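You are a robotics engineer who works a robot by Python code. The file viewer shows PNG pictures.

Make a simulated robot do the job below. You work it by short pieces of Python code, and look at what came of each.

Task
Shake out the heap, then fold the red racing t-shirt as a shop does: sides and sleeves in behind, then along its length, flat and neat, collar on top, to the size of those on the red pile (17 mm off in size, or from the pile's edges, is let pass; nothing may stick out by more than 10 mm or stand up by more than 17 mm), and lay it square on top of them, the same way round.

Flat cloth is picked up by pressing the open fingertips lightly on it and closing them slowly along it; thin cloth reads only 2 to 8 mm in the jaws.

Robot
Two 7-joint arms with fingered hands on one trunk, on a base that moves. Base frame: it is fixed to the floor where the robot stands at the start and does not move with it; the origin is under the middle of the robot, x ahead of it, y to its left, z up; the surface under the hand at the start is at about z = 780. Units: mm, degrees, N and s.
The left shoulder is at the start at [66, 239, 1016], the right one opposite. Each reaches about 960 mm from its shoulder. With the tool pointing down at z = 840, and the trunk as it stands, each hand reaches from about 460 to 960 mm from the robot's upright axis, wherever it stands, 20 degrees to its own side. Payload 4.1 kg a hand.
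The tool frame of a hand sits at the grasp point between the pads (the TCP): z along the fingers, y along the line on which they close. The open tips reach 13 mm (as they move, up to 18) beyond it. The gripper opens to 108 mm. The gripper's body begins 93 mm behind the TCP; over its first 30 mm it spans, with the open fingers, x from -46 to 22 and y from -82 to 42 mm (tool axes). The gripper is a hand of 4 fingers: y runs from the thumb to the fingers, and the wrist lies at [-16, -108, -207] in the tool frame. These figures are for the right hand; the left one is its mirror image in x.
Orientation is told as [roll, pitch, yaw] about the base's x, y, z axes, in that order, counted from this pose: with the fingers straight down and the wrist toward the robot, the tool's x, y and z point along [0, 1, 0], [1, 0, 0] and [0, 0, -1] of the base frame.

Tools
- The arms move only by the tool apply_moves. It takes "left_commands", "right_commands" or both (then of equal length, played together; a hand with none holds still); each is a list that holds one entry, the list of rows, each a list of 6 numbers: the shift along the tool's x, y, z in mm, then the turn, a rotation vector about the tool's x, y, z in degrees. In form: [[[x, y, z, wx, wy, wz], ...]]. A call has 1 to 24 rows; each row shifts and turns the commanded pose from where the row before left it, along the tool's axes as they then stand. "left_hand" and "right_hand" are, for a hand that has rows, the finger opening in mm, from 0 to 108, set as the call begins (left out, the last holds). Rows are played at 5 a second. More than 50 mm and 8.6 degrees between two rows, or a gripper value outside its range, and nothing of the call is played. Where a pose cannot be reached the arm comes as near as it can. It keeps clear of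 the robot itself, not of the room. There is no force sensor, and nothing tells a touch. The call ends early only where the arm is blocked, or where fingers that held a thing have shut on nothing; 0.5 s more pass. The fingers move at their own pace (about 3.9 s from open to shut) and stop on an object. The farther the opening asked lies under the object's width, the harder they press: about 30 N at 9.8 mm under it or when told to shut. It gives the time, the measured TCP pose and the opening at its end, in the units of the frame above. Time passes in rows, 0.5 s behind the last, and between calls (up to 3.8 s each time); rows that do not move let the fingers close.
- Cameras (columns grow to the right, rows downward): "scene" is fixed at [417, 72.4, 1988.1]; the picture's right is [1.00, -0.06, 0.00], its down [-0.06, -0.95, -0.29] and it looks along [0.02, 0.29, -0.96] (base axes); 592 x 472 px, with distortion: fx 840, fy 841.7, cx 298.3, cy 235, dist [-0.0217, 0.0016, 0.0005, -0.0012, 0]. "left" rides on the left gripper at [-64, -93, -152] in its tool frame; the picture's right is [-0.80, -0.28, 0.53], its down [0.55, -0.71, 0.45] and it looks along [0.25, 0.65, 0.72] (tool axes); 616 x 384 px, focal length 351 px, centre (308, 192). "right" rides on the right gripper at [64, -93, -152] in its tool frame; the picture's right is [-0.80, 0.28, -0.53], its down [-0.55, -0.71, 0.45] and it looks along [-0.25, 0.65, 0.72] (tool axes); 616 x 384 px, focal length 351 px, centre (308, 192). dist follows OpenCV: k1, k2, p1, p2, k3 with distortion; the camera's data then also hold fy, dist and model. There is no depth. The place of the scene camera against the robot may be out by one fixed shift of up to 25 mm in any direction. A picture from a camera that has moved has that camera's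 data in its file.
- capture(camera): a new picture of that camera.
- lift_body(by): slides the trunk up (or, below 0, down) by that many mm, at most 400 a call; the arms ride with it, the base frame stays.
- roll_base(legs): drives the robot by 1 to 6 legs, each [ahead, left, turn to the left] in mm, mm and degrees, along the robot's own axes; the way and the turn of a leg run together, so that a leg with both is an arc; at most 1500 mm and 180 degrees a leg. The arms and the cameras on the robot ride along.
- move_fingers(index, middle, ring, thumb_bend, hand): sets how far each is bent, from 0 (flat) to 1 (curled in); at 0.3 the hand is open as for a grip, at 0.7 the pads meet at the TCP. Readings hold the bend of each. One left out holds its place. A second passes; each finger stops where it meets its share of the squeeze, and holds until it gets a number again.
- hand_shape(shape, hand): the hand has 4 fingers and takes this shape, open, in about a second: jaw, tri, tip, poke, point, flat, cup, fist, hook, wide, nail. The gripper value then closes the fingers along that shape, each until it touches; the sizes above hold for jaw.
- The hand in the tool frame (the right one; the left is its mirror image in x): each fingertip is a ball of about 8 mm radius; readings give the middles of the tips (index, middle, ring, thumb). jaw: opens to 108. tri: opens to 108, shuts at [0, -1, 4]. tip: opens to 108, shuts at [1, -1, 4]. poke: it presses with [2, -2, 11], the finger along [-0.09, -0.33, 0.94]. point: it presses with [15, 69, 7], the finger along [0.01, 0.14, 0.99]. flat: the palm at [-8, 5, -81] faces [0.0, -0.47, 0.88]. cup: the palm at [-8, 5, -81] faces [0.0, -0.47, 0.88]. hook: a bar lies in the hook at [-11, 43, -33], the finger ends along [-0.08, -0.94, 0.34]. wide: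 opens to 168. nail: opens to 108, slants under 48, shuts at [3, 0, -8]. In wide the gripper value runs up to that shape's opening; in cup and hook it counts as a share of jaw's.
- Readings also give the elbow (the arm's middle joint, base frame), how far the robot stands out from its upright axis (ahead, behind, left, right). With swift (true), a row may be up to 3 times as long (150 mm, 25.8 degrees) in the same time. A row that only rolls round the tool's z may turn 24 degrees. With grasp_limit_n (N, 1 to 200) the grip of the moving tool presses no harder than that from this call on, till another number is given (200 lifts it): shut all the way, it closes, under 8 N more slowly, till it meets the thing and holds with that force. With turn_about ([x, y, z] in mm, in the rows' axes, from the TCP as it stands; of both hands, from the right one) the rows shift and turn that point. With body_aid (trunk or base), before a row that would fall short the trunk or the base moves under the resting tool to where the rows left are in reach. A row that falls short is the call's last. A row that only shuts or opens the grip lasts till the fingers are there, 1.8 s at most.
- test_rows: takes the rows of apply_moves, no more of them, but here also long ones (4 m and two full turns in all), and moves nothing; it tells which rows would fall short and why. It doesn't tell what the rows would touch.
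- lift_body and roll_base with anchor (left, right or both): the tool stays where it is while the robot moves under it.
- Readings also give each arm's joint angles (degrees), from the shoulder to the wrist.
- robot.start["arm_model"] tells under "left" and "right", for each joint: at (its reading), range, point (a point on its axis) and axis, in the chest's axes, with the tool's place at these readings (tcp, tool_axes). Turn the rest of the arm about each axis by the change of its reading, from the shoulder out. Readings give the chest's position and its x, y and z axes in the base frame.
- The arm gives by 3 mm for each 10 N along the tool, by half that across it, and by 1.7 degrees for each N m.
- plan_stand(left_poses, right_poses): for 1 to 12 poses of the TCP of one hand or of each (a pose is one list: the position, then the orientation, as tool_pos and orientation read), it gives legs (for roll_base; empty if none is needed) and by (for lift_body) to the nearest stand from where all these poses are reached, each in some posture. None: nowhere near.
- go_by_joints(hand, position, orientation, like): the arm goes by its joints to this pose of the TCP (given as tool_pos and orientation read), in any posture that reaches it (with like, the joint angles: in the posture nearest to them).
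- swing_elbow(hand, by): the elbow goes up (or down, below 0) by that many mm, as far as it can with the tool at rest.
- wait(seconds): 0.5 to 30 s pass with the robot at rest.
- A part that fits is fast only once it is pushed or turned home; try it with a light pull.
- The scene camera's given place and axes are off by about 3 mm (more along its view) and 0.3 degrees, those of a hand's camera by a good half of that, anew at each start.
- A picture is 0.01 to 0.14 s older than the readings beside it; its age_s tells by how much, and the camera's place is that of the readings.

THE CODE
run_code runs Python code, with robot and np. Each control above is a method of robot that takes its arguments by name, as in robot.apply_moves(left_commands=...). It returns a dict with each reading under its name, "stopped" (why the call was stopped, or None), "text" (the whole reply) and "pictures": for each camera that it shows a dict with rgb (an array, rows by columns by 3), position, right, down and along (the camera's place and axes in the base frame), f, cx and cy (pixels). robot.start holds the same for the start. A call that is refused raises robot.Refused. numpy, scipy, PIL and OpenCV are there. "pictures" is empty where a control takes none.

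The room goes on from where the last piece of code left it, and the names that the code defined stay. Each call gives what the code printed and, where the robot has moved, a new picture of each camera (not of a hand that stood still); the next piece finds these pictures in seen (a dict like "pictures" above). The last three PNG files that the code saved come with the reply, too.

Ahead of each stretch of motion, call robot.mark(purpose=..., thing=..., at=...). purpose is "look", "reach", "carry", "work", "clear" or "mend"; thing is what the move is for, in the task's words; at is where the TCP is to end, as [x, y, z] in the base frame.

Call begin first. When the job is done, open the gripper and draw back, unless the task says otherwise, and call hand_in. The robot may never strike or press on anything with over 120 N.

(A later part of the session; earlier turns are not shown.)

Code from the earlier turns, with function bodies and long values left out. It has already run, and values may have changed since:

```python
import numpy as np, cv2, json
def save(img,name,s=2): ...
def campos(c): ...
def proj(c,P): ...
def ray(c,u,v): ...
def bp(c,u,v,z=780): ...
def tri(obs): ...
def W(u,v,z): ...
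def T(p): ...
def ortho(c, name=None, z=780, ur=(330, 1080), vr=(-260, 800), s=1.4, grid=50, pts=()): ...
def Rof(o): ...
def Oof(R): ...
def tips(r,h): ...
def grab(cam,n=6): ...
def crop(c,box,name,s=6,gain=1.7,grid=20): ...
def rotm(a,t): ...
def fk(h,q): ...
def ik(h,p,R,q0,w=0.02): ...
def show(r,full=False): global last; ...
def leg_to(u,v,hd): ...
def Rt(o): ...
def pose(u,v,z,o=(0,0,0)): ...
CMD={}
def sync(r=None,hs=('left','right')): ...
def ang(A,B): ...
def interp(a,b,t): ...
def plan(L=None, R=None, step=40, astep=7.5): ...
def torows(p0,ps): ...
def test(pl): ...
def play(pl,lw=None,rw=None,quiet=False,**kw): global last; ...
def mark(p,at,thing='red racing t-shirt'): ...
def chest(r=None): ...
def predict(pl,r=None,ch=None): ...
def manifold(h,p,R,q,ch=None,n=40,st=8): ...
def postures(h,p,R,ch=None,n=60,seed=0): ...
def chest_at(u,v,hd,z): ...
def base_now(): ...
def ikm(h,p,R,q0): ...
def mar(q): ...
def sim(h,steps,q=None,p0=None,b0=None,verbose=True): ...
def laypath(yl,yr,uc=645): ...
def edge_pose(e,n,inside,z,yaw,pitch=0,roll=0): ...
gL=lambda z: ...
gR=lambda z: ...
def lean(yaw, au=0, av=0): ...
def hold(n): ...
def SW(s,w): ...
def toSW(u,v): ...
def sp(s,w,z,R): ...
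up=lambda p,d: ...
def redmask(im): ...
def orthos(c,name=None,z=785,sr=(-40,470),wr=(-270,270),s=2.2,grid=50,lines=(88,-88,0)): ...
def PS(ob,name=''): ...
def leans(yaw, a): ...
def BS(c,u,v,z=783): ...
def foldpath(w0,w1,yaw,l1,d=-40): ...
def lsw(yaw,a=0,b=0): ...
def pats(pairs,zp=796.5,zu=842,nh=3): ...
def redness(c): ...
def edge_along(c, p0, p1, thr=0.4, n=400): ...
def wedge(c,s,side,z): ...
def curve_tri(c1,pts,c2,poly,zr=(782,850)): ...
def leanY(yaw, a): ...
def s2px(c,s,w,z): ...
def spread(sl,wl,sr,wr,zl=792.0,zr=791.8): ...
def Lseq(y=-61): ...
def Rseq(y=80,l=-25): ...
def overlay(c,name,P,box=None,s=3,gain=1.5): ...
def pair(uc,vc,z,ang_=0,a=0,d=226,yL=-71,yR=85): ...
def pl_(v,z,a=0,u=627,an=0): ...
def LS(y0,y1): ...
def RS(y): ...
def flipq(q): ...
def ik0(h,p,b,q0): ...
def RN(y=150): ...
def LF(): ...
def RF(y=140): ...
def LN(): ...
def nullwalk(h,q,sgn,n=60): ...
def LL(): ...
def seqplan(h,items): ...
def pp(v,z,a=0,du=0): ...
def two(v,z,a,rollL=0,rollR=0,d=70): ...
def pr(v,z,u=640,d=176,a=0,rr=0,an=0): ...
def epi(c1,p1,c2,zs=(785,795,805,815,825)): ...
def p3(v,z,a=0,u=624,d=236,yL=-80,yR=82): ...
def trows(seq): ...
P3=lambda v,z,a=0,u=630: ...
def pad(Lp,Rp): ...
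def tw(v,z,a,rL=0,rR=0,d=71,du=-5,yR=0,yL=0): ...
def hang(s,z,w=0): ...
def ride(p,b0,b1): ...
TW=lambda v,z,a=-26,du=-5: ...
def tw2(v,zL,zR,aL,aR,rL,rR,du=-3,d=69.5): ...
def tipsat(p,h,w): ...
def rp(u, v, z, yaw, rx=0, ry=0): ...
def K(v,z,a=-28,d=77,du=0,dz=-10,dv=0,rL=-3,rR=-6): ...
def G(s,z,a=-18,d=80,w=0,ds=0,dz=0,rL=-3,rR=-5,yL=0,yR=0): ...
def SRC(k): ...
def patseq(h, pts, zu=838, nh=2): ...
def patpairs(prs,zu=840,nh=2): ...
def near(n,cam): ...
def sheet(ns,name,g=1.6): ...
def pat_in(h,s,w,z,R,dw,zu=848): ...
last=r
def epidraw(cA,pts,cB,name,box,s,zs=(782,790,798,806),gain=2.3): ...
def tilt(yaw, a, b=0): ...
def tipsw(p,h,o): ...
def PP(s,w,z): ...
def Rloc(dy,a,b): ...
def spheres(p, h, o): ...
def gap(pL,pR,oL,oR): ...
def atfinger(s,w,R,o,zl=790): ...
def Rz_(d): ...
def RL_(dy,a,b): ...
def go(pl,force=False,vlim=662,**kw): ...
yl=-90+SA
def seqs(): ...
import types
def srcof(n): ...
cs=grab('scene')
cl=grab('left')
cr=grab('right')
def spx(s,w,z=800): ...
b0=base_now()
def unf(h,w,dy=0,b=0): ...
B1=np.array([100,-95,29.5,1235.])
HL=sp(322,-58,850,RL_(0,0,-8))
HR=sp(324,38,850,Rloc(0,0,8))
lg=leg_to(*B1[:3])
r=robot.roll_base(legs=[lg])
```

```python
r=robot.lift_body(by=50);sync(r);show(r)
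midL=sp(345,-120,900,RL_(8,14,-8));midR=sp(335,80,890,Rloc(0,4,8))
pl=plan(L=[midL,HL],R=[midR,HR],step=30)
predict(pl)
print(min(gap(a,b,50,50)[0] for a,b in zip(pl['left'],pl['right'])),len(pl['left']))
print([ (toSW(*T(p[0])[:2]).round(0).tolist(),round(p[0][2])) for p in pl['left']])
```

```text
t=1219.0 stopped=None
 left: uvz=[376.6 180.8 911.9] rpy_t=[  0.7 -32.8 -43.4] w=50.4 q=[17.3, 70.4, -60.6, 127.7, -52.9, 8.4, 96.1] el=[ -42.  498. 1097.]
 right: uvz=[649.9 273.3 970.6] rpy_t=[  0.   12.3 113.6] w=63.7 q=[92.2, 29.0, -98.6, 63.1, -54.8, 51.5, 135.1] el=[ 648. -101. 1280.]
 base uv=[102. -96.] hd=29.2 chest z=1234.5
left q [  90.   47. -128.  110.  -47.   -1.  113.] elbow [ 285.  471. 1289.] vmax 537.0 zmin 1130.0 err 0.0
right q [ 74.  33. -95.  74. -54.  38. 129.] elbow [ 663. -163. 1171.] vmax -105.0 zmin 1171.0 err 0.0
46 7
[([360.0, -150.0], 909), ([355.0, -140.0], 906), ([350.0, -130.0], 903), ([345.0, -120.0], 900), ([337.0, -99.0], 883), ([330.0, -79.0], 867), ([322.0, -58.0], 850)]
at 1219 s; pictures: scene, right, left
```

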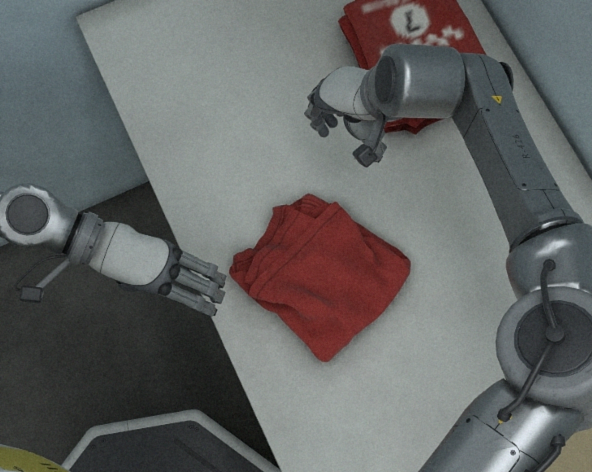

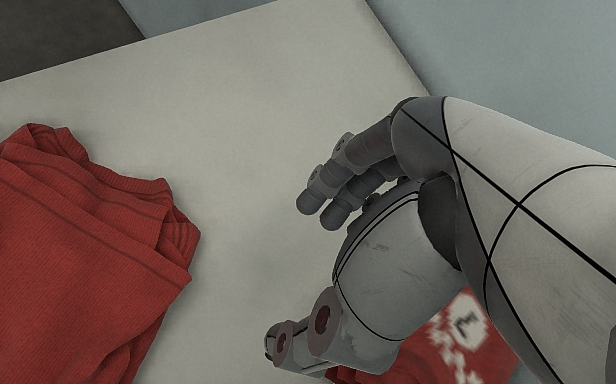

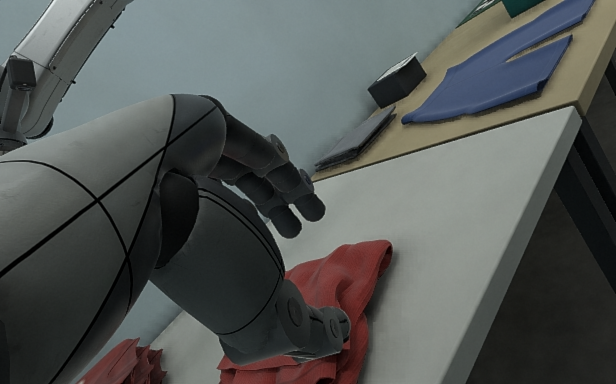

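```python
HL=sp(322,-58,828,RL_(0,0,-6));HR=sp(324,38,826,Rloc(0,0,6))
mark('mend',HL)
pl=plan(L=[midL,up(HL,22),HL],R=[midR,up(HR,22),HR],step=[30,22,12],astep=5)
print(min(gap(a,b,50,50)[0] for a,b in zip(pl['left'],pl['right'])))
r=go(pl,lw=44,rw=48)
for h in ('left','right'): print(h,[[*toSW(*T(x)[:2]).round(0),round(x[2],1)] for x in tips(r,h)])
cl=grab('left');cr=grab('right');cs=grab('scene')
crop(cl,(200,100,480,384),'a.png',s=3.6,gain=1.7);crop(cr,(130,100,410,384),'b.png',s=3.6,gain=1.6)
```

```text
44
t=1221.8 stopped=None
 left: uvz=[487.4 184.3 828.4] rpy_t=[  6.   -0.2 -62.1] w=43.6 q=[87.0, 46.3, -125.6, 106.8, -50.3, 1.7, 116.1] el=[ 285.  470. 1268.]
 right: uvz=[573.5 227.3 826.4] rpy_t=[ 6.100e+00 -1.000e-01  1.151e+02] w=46.4 q=[73.0, 32.5, -96.2, 74.7, -56.4, 34.5, 128.1] el=[ 659. -165. 1162.]
 base uv=[102. -96.] hd=29.2 chest z=1234.5
 err {'left': [-0.1, -1.0, 0.4], 'right': [-0.2, -0.3, 0.4]}
left [[np.float64(290.0), np.float64(-64.0), np.float64(824.0)], [np.float64(292.0), np.float64(-47.0), np.float64(825.6)], [np.float64(291.0), np.float64(-29.0), np.float64(831.2)], [np.float64(351.0), np.float64(-57.0), np.float64(825.6)]]
right [[np.float64(355.0), np.float64(29.0), np.float64(822.0)], [np.float64(354.0), np.float64(47.0), np.float64(821.1)], [np.float64(356.0), np.float64(65.0), np.float64(823.0)], [np.float64(292.0), np.float64(41.0), np.float64(824.1)]]
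at 1222 s; pictures: scene, right, left, a.png, b.png
```

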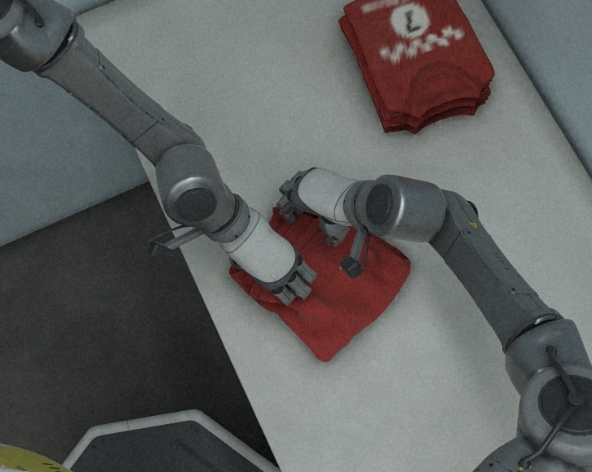

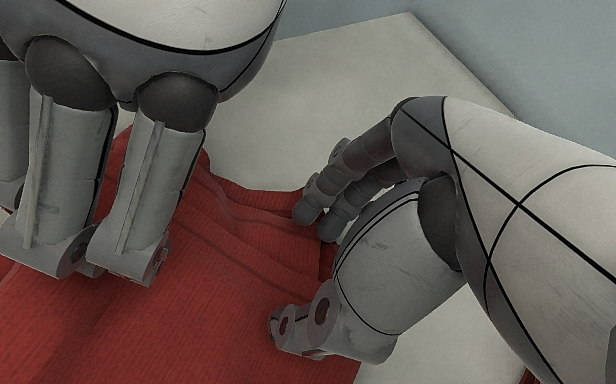

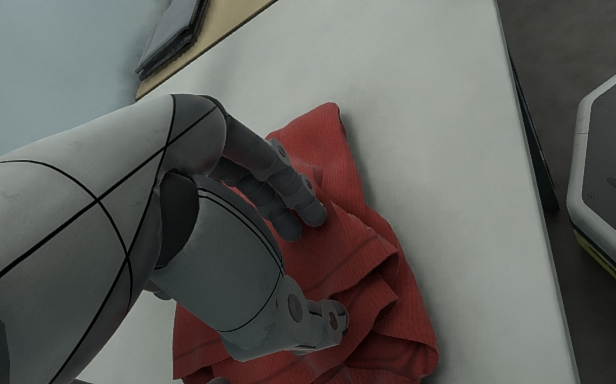

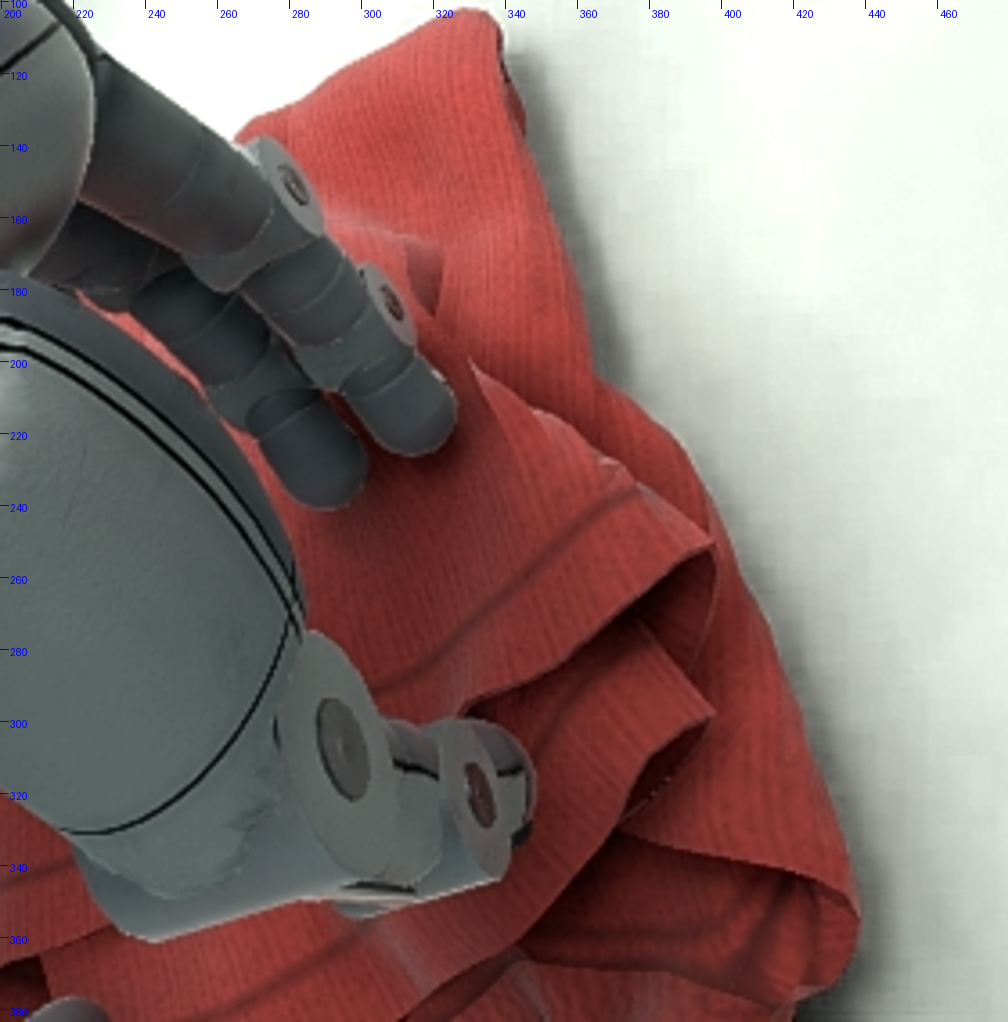

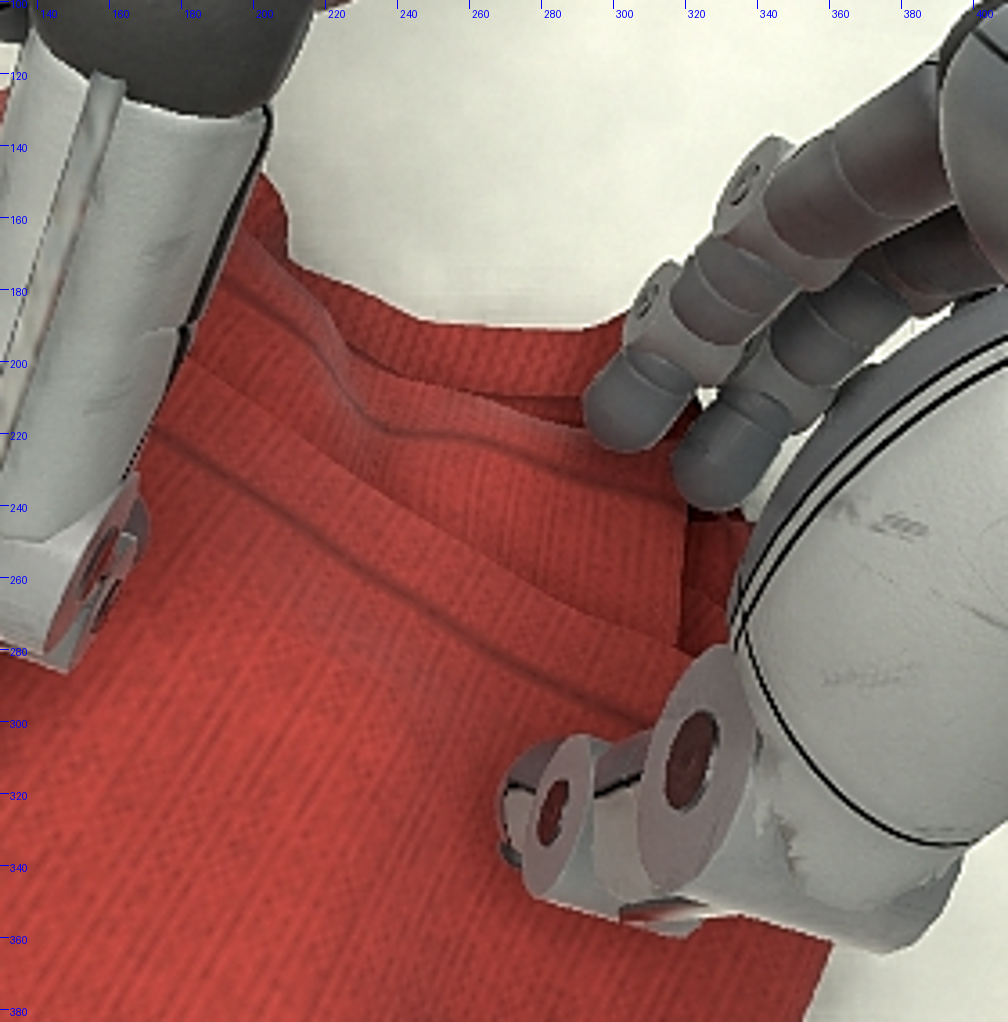

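```python
PL_=sp(322,-58,807,RL_(0,0,-6));PR_=sp(324,33,806,Rloc(0,0,3))
print(gap(PL_,PR_,44,48))
mark('reach',PL_)
r=go(plan(L=[PL_],R=[PR_],step=7),quiet=True)
CL=sp(309,-58,807.5,PL_[1]);CR=sp(310,33,806.5,PR_[1])
pl=plan(L=[CL],R=[CR],step=1.8)
for h in pl: pl[h]+=[pl[h][-1]]*3
r=go(pl,lw=0,rw=0)
UL=sp(302,-58,845,PL_[1]);UR=sp(303,33,844,PR_[1])
mark('mend',UL)
r=go(plan(L=[UL],R=[UR],step=10))
cl=grab('left');cr=grab('right');cs=grab('scene')
crop(cl,(200,100,480,384),'a.png',s=3.6,gain=1.7);crop(cr,(130,100,410,384),'b.png',s=3.6,gain=1.6)
orthos(cs,'c.png',z=800,sr=(150,420),wr=(-130,130),s=3.5,grid=25,lines=())
```

```text
(33, 28, 27)
t=1225.6 stopped=None
 left: uvz=[492.6 173.1 808.8] rpy_t=[  6.   -0.2 -62.1] w=0.0 q=[85.5, 43.2, -126.1, 104.6, -49.5, -0.1, 115.7] el=[ 299.  460. 1252.]
 right: uvz=[575.3 212.9 807.8] rpy_t=[  3.2  -0.3 115. ] w=0.0 q=[71.8, 34.1, -97.7, 77.2, -59.3, 30.2, 128.0] el=[ 661. -177. 1157.]
 base uv=[102. -96.] hd=29.2 chest z=1234.4
 err {'left': [-0.4, -0.5, 1.3], 'right': [0.3, 0.1, 1.3]}
t=1227.8 stopped=None
 left: uvz=[495.8 166.8 845.6] rpy_t=[  6.   -0.2 -62.1] w=0.0 q=[91.2, 43.8, -127.6, 108.3, -47.3, -0.2, 117.4] el=[ 303.  456. 1289.]
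 right: uvz=[577.9 206.8 845.5] rpy_t=[  3.2  -0.2 115.1] w=0.0 q=[75.4, 37.2, -97.8, 81.6, -59.2, 31.1, 131.0] el=[ 669. -187. 1187.]
 base uv=[102. -96.] hd=29.2 chest z=1234.4
 err {'left': [-0.1, -0.4, 0.6], 'right': [-0.1, 0.3, 1.5]}
at 1228 s; pictures: scene, right, left, a.png, b.png, c.png
```

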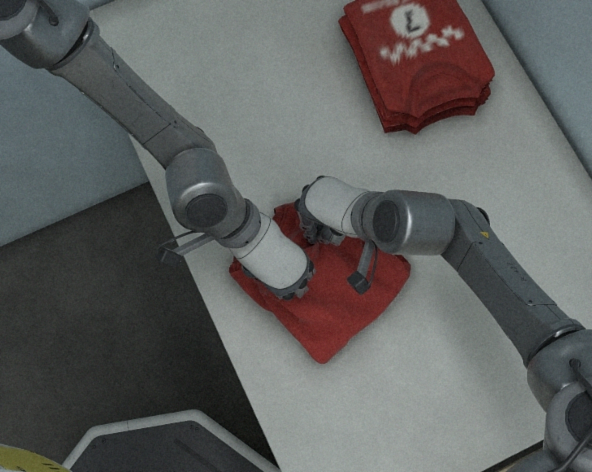

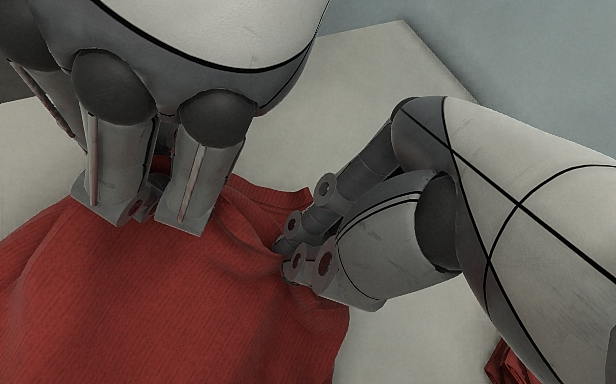

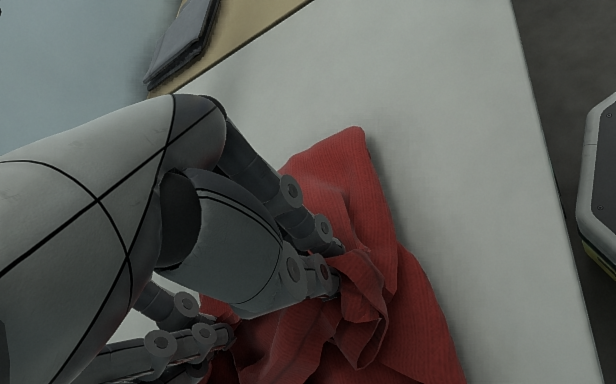

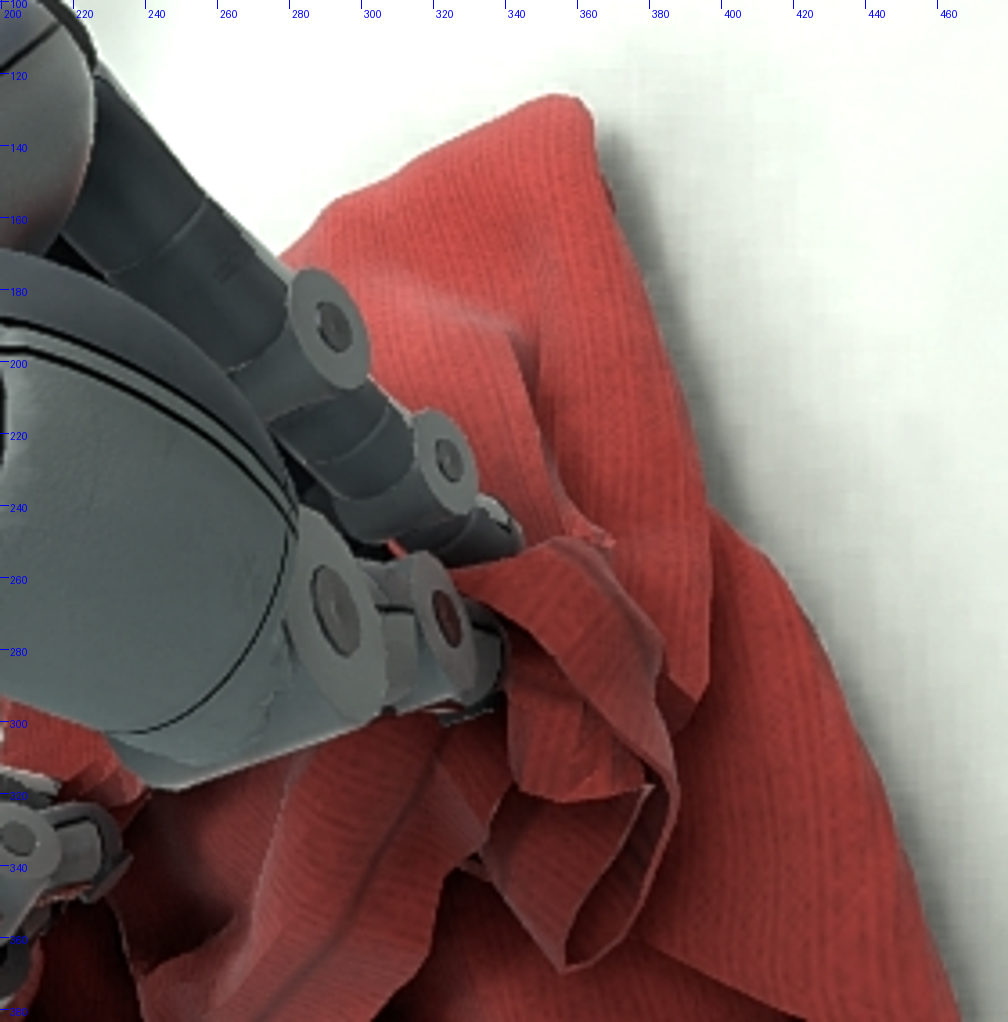

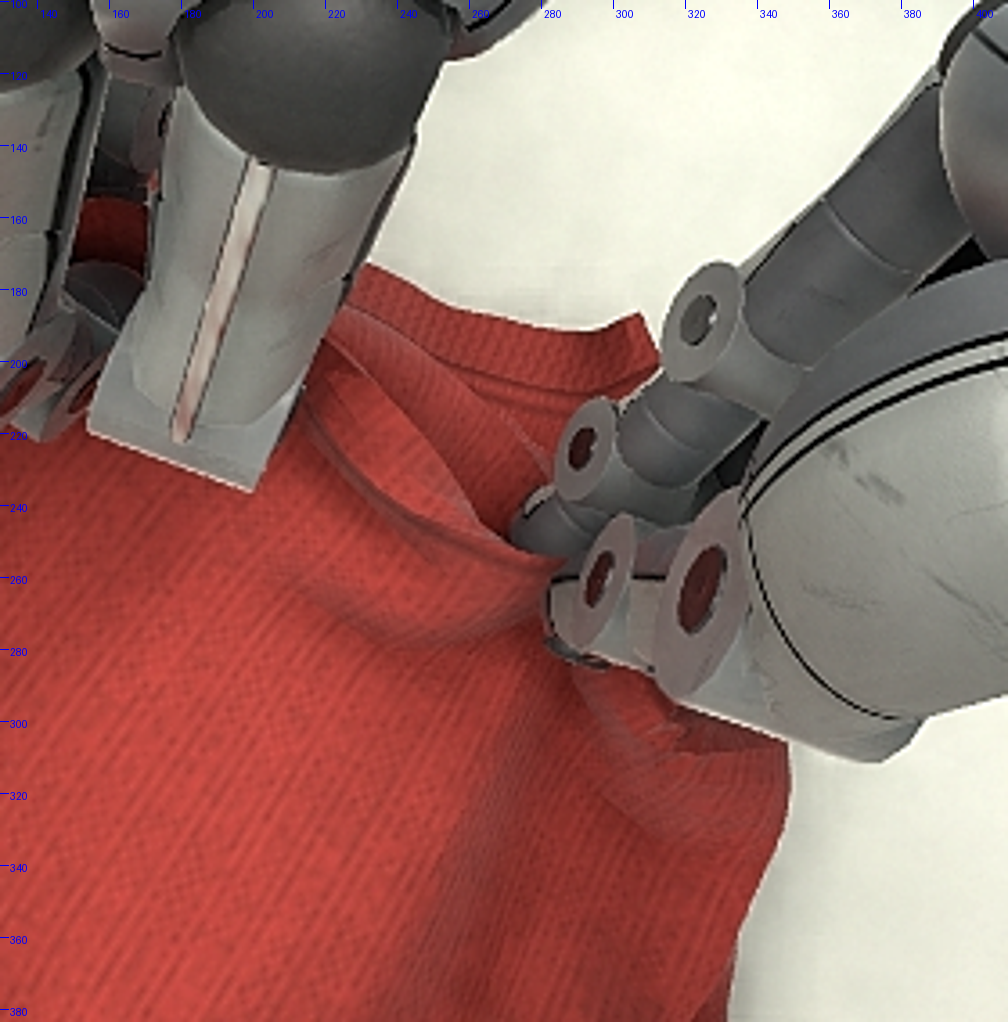

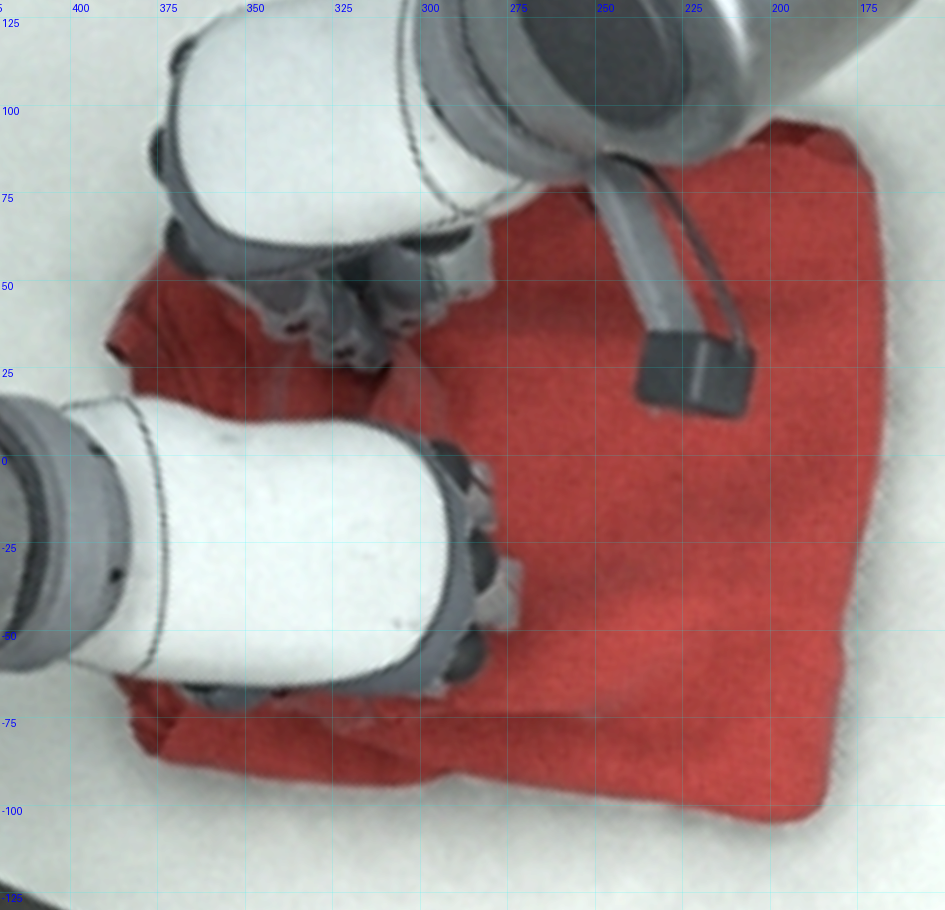

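```python
def both(s,z,a,wl=-58,wr=33): return sp(s,wl,z,RL_(0,a,-6)),sp(s,wr,z,Rloc(0,a,3))
wp=[both(275,880,0),both(235,908,-3),both(185,918,-7)]
mark('mend',wp[-1][0])
pl=plan(L=[p[0] for p in wp],R=[p[1] for p in wp],step=16)
predict(pl);print(min(gap(a,b,0,0)[0] for a,b in zip(pl['left'],pl['right'])))
r=go(pl)
cl=grab('left');cr=grab('right');cs=grab('scene')
crop(cl,(200,100,480,384),'a.png',s=3.6,gain=1.7);crop(cr,(130,100,410,384),'b.png',s=3.6,gain=1.6)
orthos(cs,'c.png',z=795,sr=(100,420),wr=(-130,130),s=3.2,grid=25,lines=())
```

```text
left q [ 114.   24. -133.  107.  -33.   -1.  131.] elbow [ 393.  312. 1397.] vmax 452.0 zmin 1295.0 err 0.0
right q [ 69.  58. -88.  94. -52.  37. 118.] elbow [ 674. -326. 1207.] vmax -193.0 zmin 1193.0 err 0.0
32
t=1231.2 stopped=None
 left: uvz=[545.2  59.9 918.6] rpy_t=[  6.1   6.6 -61.4] w=0.0 q=[114.2, 23.7, -133.2, 108.1, -30.3, -2.0, 129.1] el=[ 389.  309. 1401.]
 right: uvz=[627.9  98.2 919.4] rpy_t=[  3.   -7.  114.7] w=0.0 q=[69.2, 58.3, -88.3, 94.9, -51.9, 36.3, 117.8] el=[ 671. -329. 1211.]
 base uv=[102. -96.] hd=29.2 chest z=1234.4
 err {'left': [-0.1, -1.1, 0.6], 'right': [0.2, -1.2, 1.4]}
at 1232 s; pictures: scene, right, left, a.png, b.png, c.png
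```

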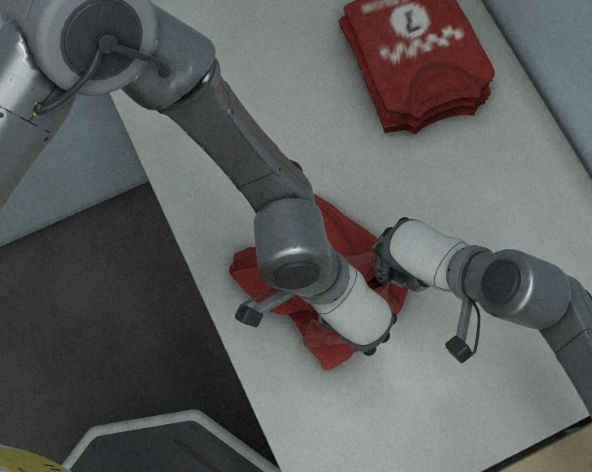

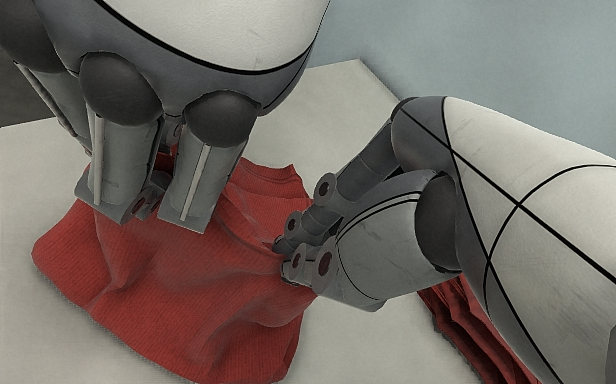

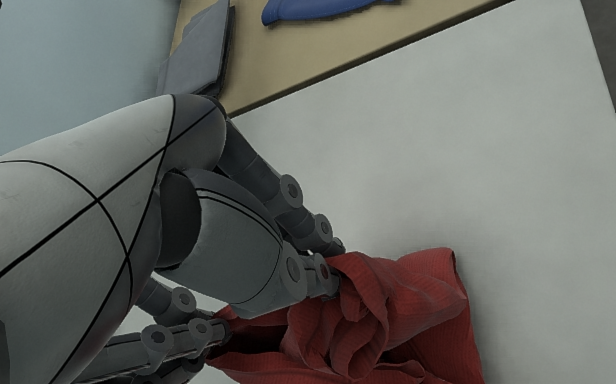

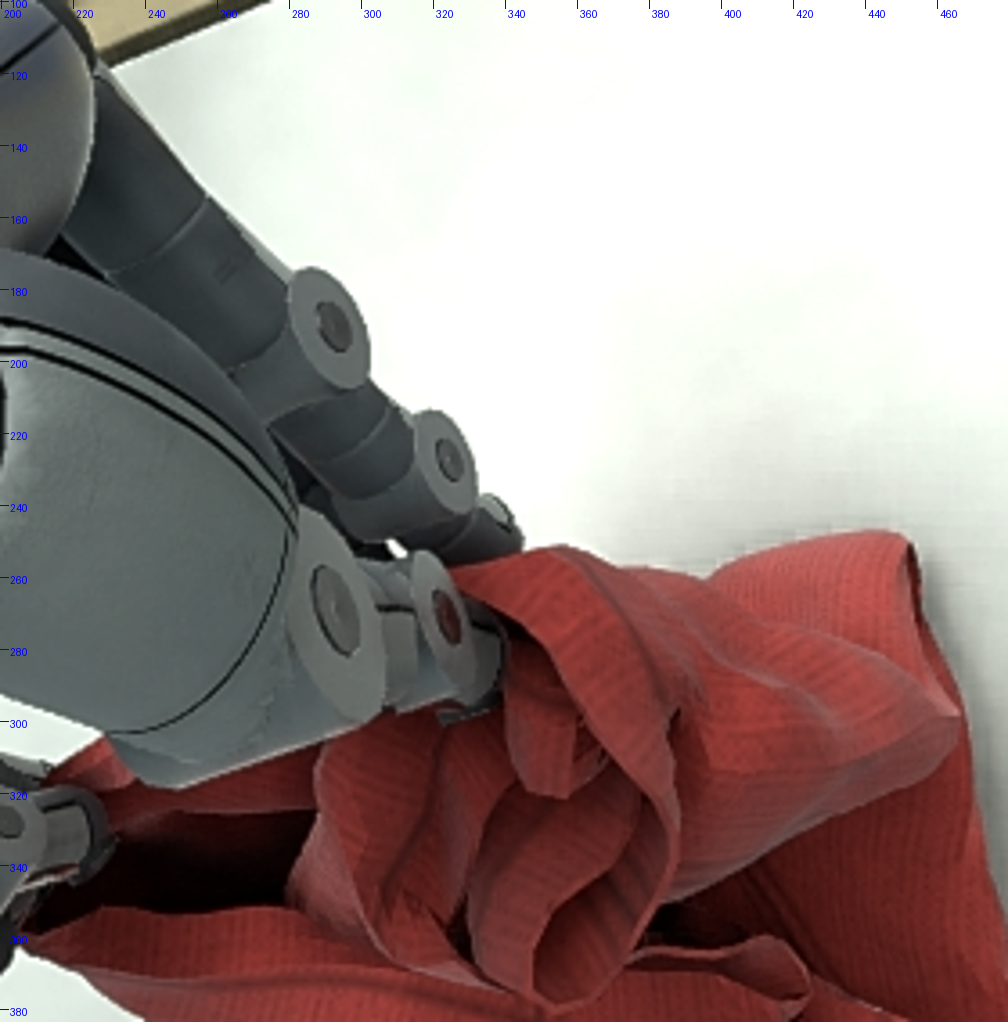

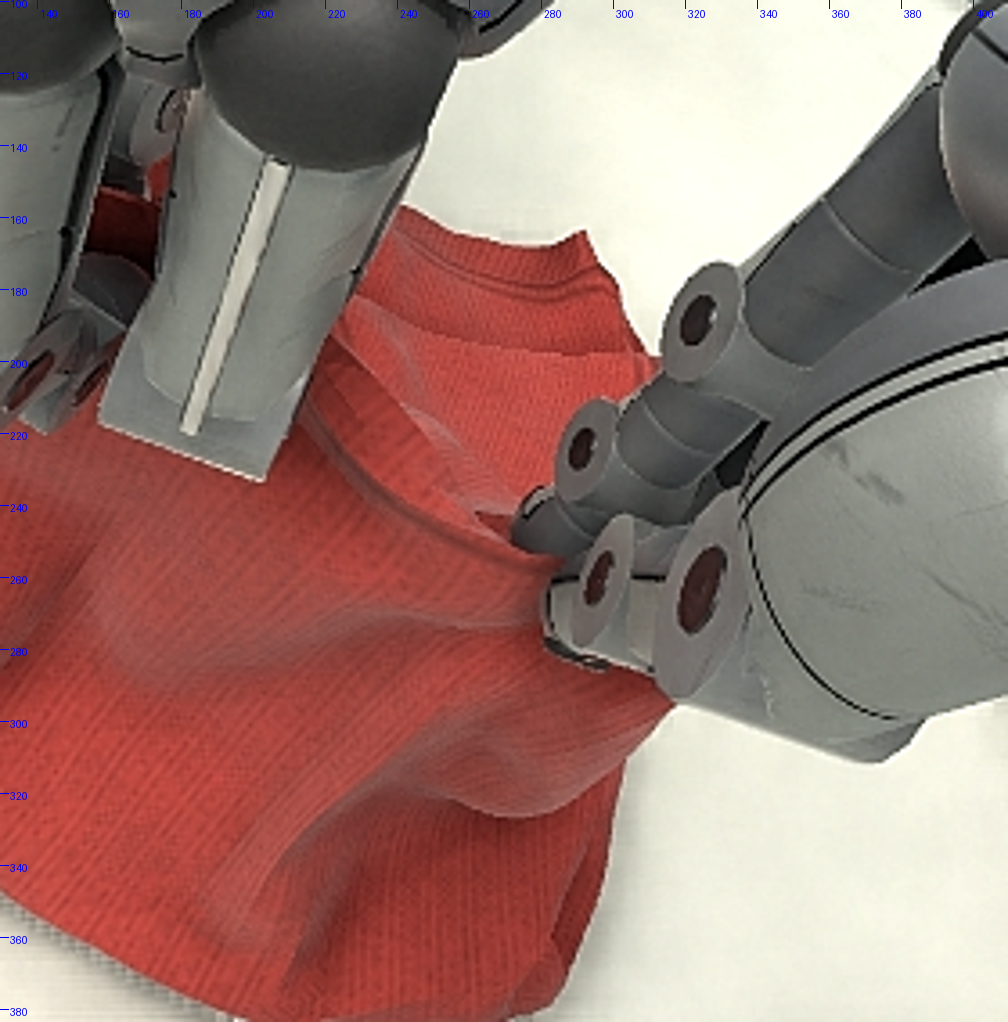

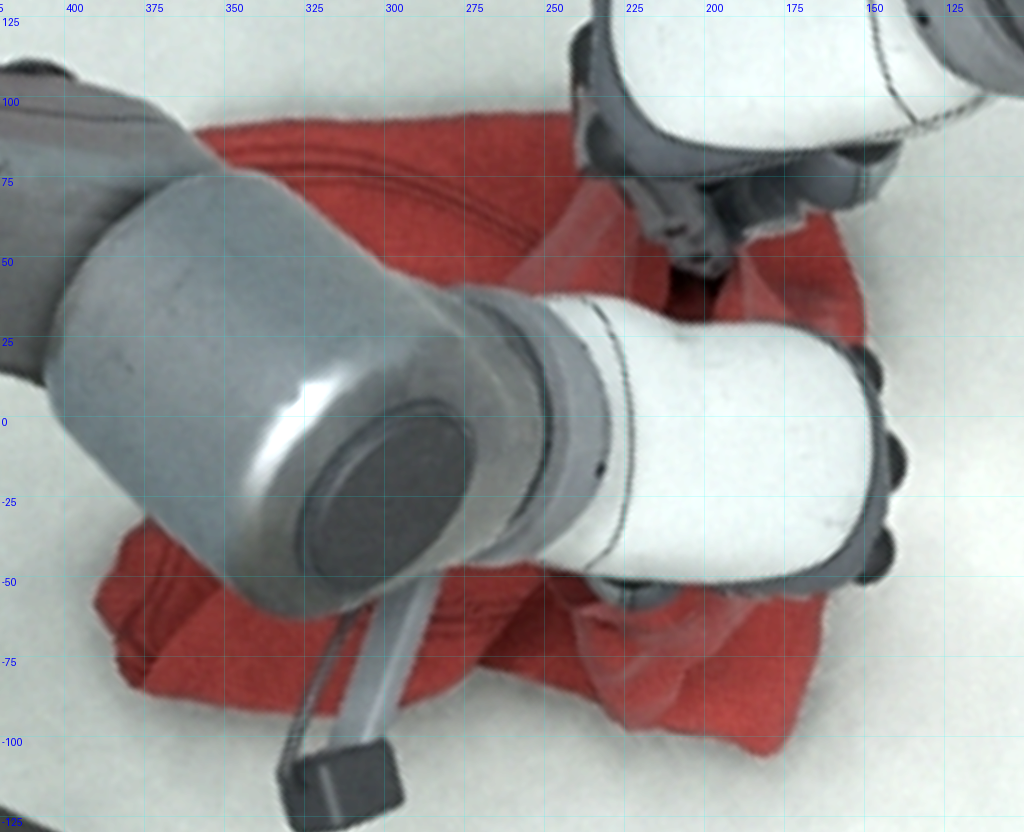

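```python
wp=[both(125,910,-11),both(75,880,-15),both(40,840,-18),both(20,803,-20)]
mark('mend',wp[-1][0])
pl=plan(L=[p[0] for p in wp],R=[p[1] for p in wp],step=[20,18,16,12])
predict(pl);print(min(gap(a,b,0,0)[0] for a,b in zip(pl['left'],pl['right'])))
print(tipsw(wp[-1][0],'left',40),tipsw(wp[-1][1],'right',40))
r=go(pl)
cl=grab('left');cr=grab('right');cs=grab('scene')
orthos(cs,'c.png',z=790,sr=(-40,420),wr=(-150,150),s=2.6,grid=25,lines=())
```

```text
left q [ 113.  -14. -139.   72.  -13.   13.  138.] elbow [ 449.   91. 1297.] vmax 292.0 zmin 1297.0 err 0.0
right q [ 39.  63. -72.  78. -31.  51.  73.] elbow [ 608. -437. 1102.] vmax -342.0 zmin 1102.0 err 0.0
30
[[-5.0, -64.0, 789.1], [-4.0, -45.0, 790.9], [-5.0, -28.0, 796.5], [48.0, -58.0, 810.2]] [[47.0, 24.0, 809.2], [48.0, 43.0, 808.3], [46.0, 61.0, 811.1], [-6.0, 34.0, 790.8]]
t=1238.2 stopped=None
 left: uvz=[614.8 -88.7 803.5] rpy_t=[  6.7  19.7 -60. ] w=0.0 q=[80.7, -0.9, -97.4, 87.3, 63.0, -54.3, 21.1] el=[ 430.  219. 1151.]
 right: uvz=[696.9 -49.7 804.2] rpy_t=[  3.2 -20.  113.8] w=0.0 q=[38.3, 63.3, -71.4, 79.0, -31.0, 50.4, 73.4] el=[ 604. -437. 1106.]
 base uv=[102. -96.] hd=29.2 chest z=1235.5
 err {'left': [0.1, -0.1, 0.5], 'right': [-0.4, 0.5, 1.2]}
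at 1238 s; pictures: scene, right, left, c.png
```

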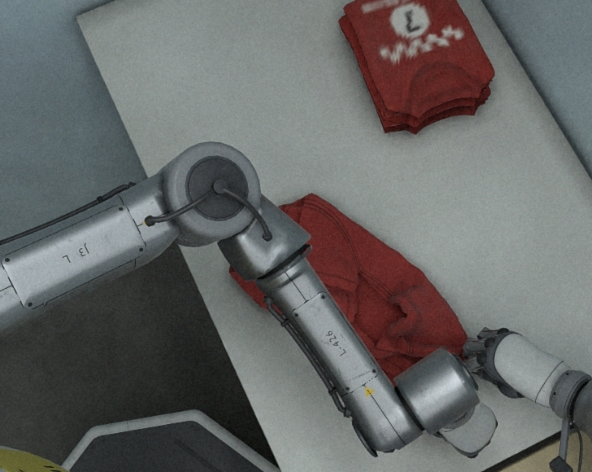

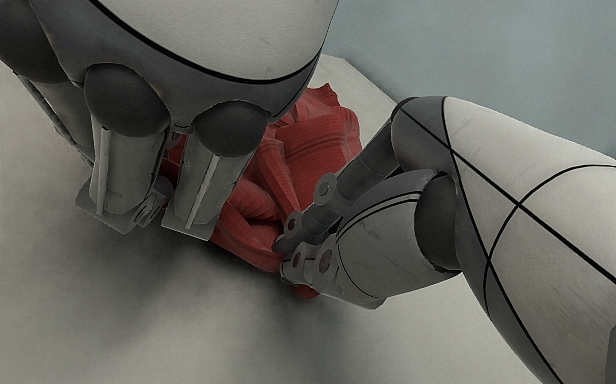

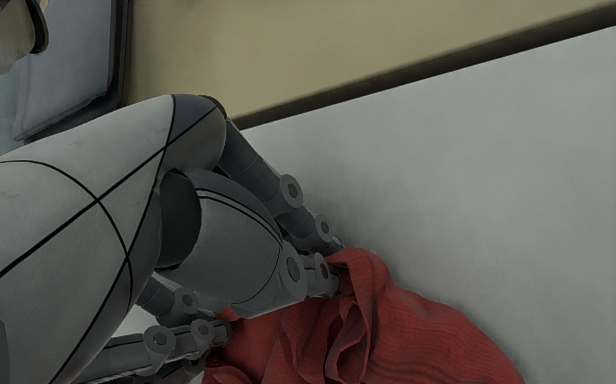

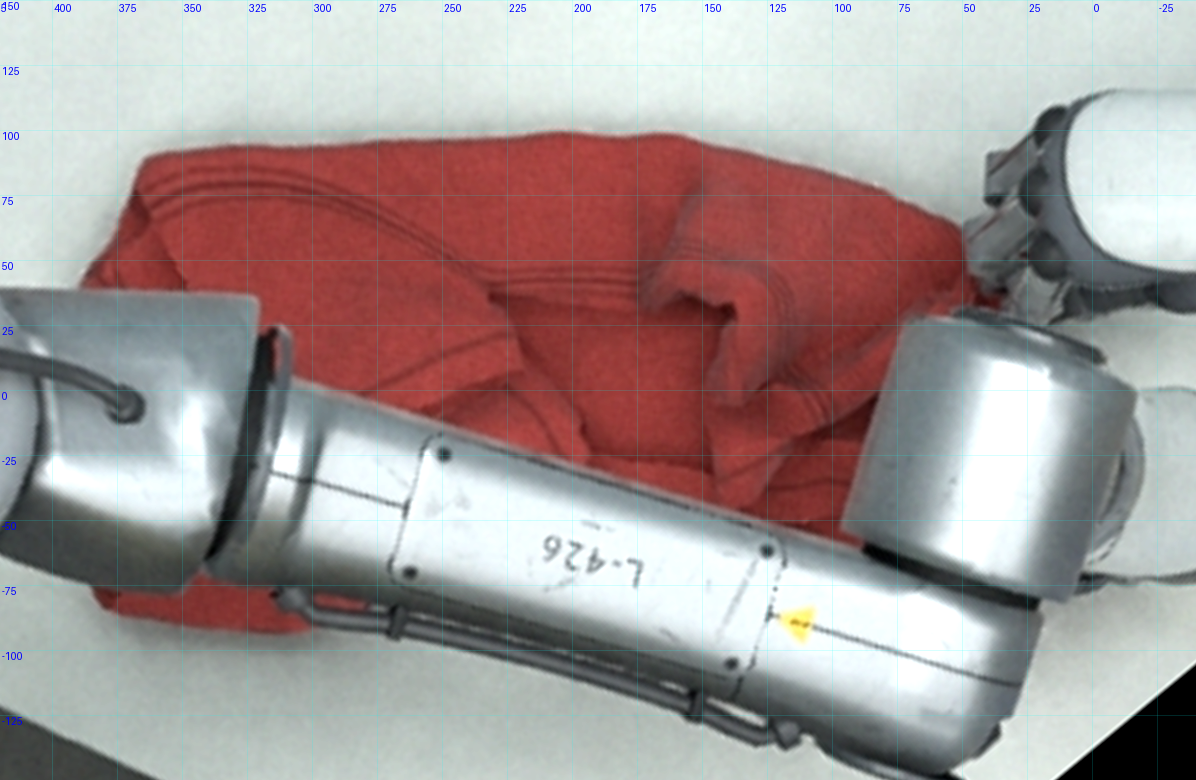

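```python
mark('clear',sp(60,-190,900,RL_(0,0,-6)))
w1=both(12,806,-20);w2=both(-12,818,-20);w3=both(-18,860,-14)
pl=plan(L=[w1[0],w2[0],w3[0]],R=[w1[1],w2[1],w3[1]],step=[2,8,16])
r=go(pl,lw=42,rw=42,quiet=True)
AL=sp(110,-215,890,RL_(10,8,-12));AR=sp(-20,95,900,Rloc(0,-8,8))
pl=plan(L=[sp(20,-150,890,RL_(4,-4,-10)),AL],R=[sp(-20,65,885,Rloc(0,-10,6)),AR],step=25,astep=5)
predict(pl);r=go(pl)
cl=grab('left');cr=grab('right');cs=grab('scene')
print(orthos(cs,'c.png',z=790,sr=(-40,420),wr=(-150,150),s=2.6,grid=25,lines=()))
```

```text
left q [  59.   21. -101.  136.    5.  -69.   52.] elbow [ 326.  359. 1053.] vmax 359.0 zmin 1053.0 err 0.0
right q [ 57.  65. -78.  71. -38.  64.  91.] elbow [ 649. -402. 1181.] vmax -402.0 zmin 1163.0 err 0.0
t=1243.8 stopped=None
 left: uvz=[434.4 -73.8 890.7] rpy_t=[ 12.3  -8.5 -53.8] w=42.5 q=[61.4, 19.8, -102.4, 136.1, 4.6, -69.8, 54.8] el=[ 332.  358. 1061.]
 right: uvz=[770.1 -60.  900.9] rpy_t=[  8.   -8.1 113.7] w=42.1 q=[56.6, 66.1, -77.9, 71.3, -38.0, 63.5, 90.4] el=[ 644. -403. 1185.]
 base uv=[102. -96.] hd=29.2 chest z=1235.0
 err {'left': [-0.1, -0.7, 0.7], 'right': [-0.3, 0.3, 0.9]}
{10: (-67, 39), 40: (-90, 58), 70: (-110, 72), 100: (-117, 83), 130: (-115, 90), 160: (-112, 98), 190: (-102, 98), 220: (-95, 97), 250: (-83, 96), 280: (-85, 95), 310: (-93, 93), 340: (-91, 92), 370: (-86, 73)}
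at 1244 s; pictures: scene, right, left, c.png
```

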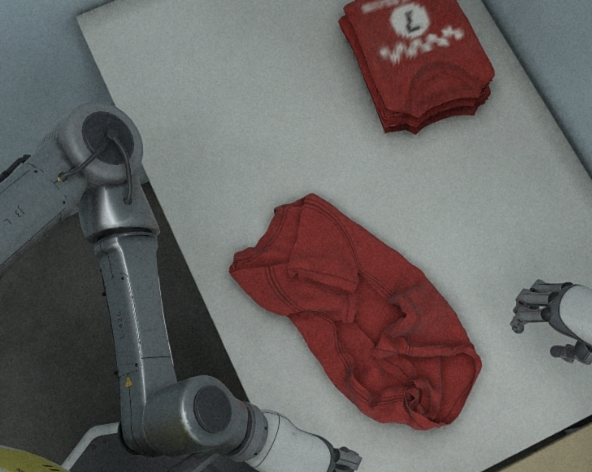

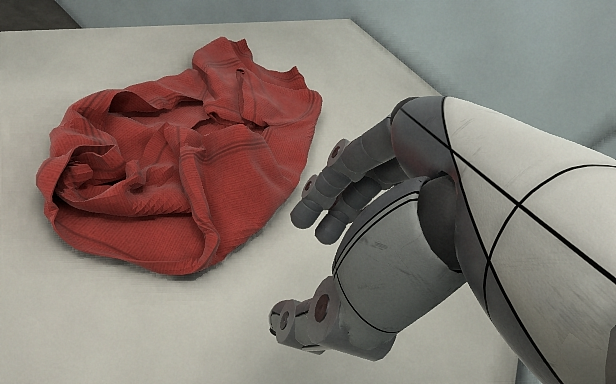

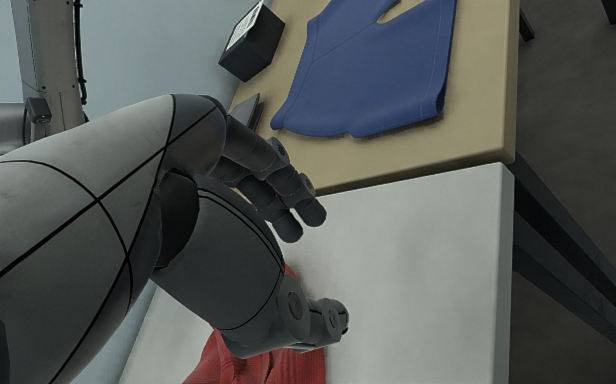

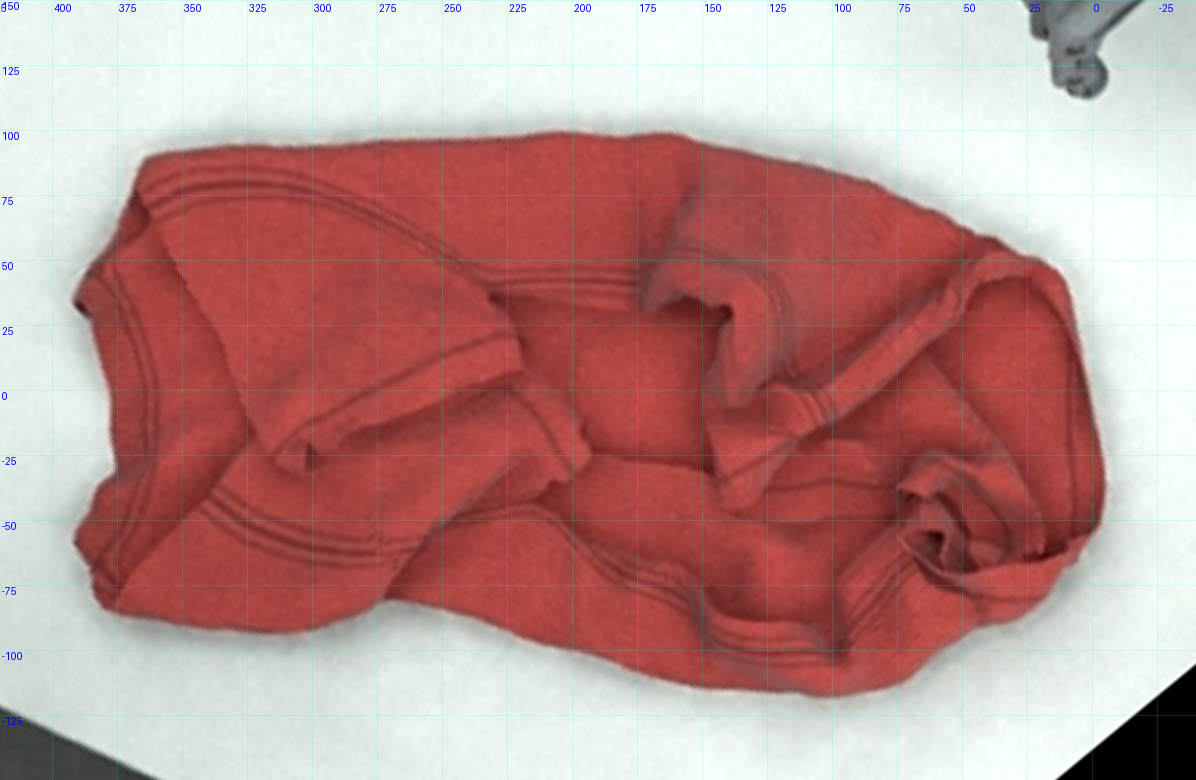

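```python
crop(cr,(25,25,335,290),'a.png',s=3.8,gain=1.7)
orthos(cs,'b.png',z=797,sr=(-20,260),wr=(-135,115),s=4.4,grid=25,lines=())
import linecache,re
ks=sorted([k for k in linecache.cache if 'code' in k],key=lambda k:int(re.findall(r'\d+',k)[-1]) if re.findall(r'\d+',k) else 0)
print(len(ks),ks[-3:])
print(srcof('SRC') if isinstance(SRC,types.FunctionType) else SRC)
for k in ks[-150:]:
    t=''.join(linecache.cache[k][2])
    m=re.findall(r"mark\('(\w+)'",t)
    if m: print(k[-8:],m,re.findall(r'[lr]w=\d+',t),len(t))
```

```text
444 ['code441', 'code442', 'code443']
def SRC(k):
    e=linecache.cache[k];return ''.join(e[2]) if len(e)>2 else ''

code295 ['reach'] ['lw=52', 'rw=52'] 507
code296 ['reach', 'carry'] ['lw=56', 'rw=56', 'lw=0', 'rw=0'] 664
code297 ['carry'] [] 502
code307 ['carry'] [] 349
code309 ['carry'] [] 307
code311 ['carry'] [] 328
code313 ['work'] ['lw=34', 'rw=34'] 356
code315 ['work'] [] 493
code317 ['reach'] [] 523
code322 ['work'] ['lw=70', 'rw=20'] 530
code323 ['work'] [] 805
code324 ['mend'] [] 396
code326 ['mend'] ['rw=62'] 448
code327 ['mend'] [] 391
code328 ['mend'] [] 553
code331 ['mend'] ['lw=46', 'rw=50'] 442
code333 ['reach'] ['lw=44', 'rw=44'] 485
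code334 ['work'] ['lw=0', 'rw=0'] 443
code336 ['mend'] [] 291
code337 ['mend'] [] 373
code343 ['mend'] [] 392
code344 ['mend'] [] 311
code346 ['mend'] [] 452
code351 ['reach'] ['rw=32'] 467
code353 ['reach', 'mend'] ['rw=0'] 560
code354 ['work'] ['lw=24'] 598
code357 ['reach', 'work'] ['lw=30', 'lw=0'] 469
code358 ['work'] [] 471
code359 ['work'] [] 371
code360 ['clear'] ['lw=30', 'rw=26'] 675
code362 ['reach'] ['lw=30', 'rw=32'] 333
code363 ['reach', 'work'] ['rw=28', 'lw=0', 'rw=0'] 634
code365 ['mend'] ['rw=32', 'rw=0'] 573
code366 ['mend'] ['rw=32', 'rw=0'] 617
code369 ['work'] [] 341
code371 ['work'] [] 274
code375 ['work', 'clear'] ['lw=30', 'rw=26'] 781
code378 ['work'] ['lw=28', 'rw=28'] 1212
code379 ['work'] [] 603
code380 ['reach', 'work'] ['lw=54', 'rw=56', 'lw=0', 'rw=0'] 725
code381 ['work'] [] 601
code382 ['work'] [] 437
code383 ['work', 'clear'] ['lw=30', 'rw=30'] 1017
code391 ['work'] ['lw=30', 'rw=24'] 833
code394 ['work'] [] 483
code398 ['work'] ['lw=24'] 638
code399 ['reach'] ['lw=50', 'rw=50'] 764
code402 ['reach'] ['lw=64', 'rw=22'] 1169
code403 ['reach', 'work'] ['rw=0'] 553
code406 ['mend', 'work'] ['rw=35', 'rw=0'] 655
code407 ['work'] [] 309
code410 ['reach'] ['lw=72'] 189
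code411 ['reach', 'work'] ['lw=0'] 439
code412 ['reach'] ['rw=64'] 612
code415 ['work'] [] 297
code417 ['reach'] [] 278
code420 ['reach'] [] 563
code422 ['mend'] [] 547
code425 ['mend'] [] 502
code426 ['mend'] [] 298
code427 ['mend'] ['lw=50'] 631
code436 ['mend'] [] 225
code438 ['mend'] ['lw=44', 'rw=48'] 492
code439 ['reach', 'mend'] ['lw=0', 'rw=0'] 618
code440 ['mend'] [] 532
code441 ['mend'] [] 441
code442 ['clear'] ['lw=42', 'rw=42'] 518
at 1244 s; pictures: a.png, b.png
```

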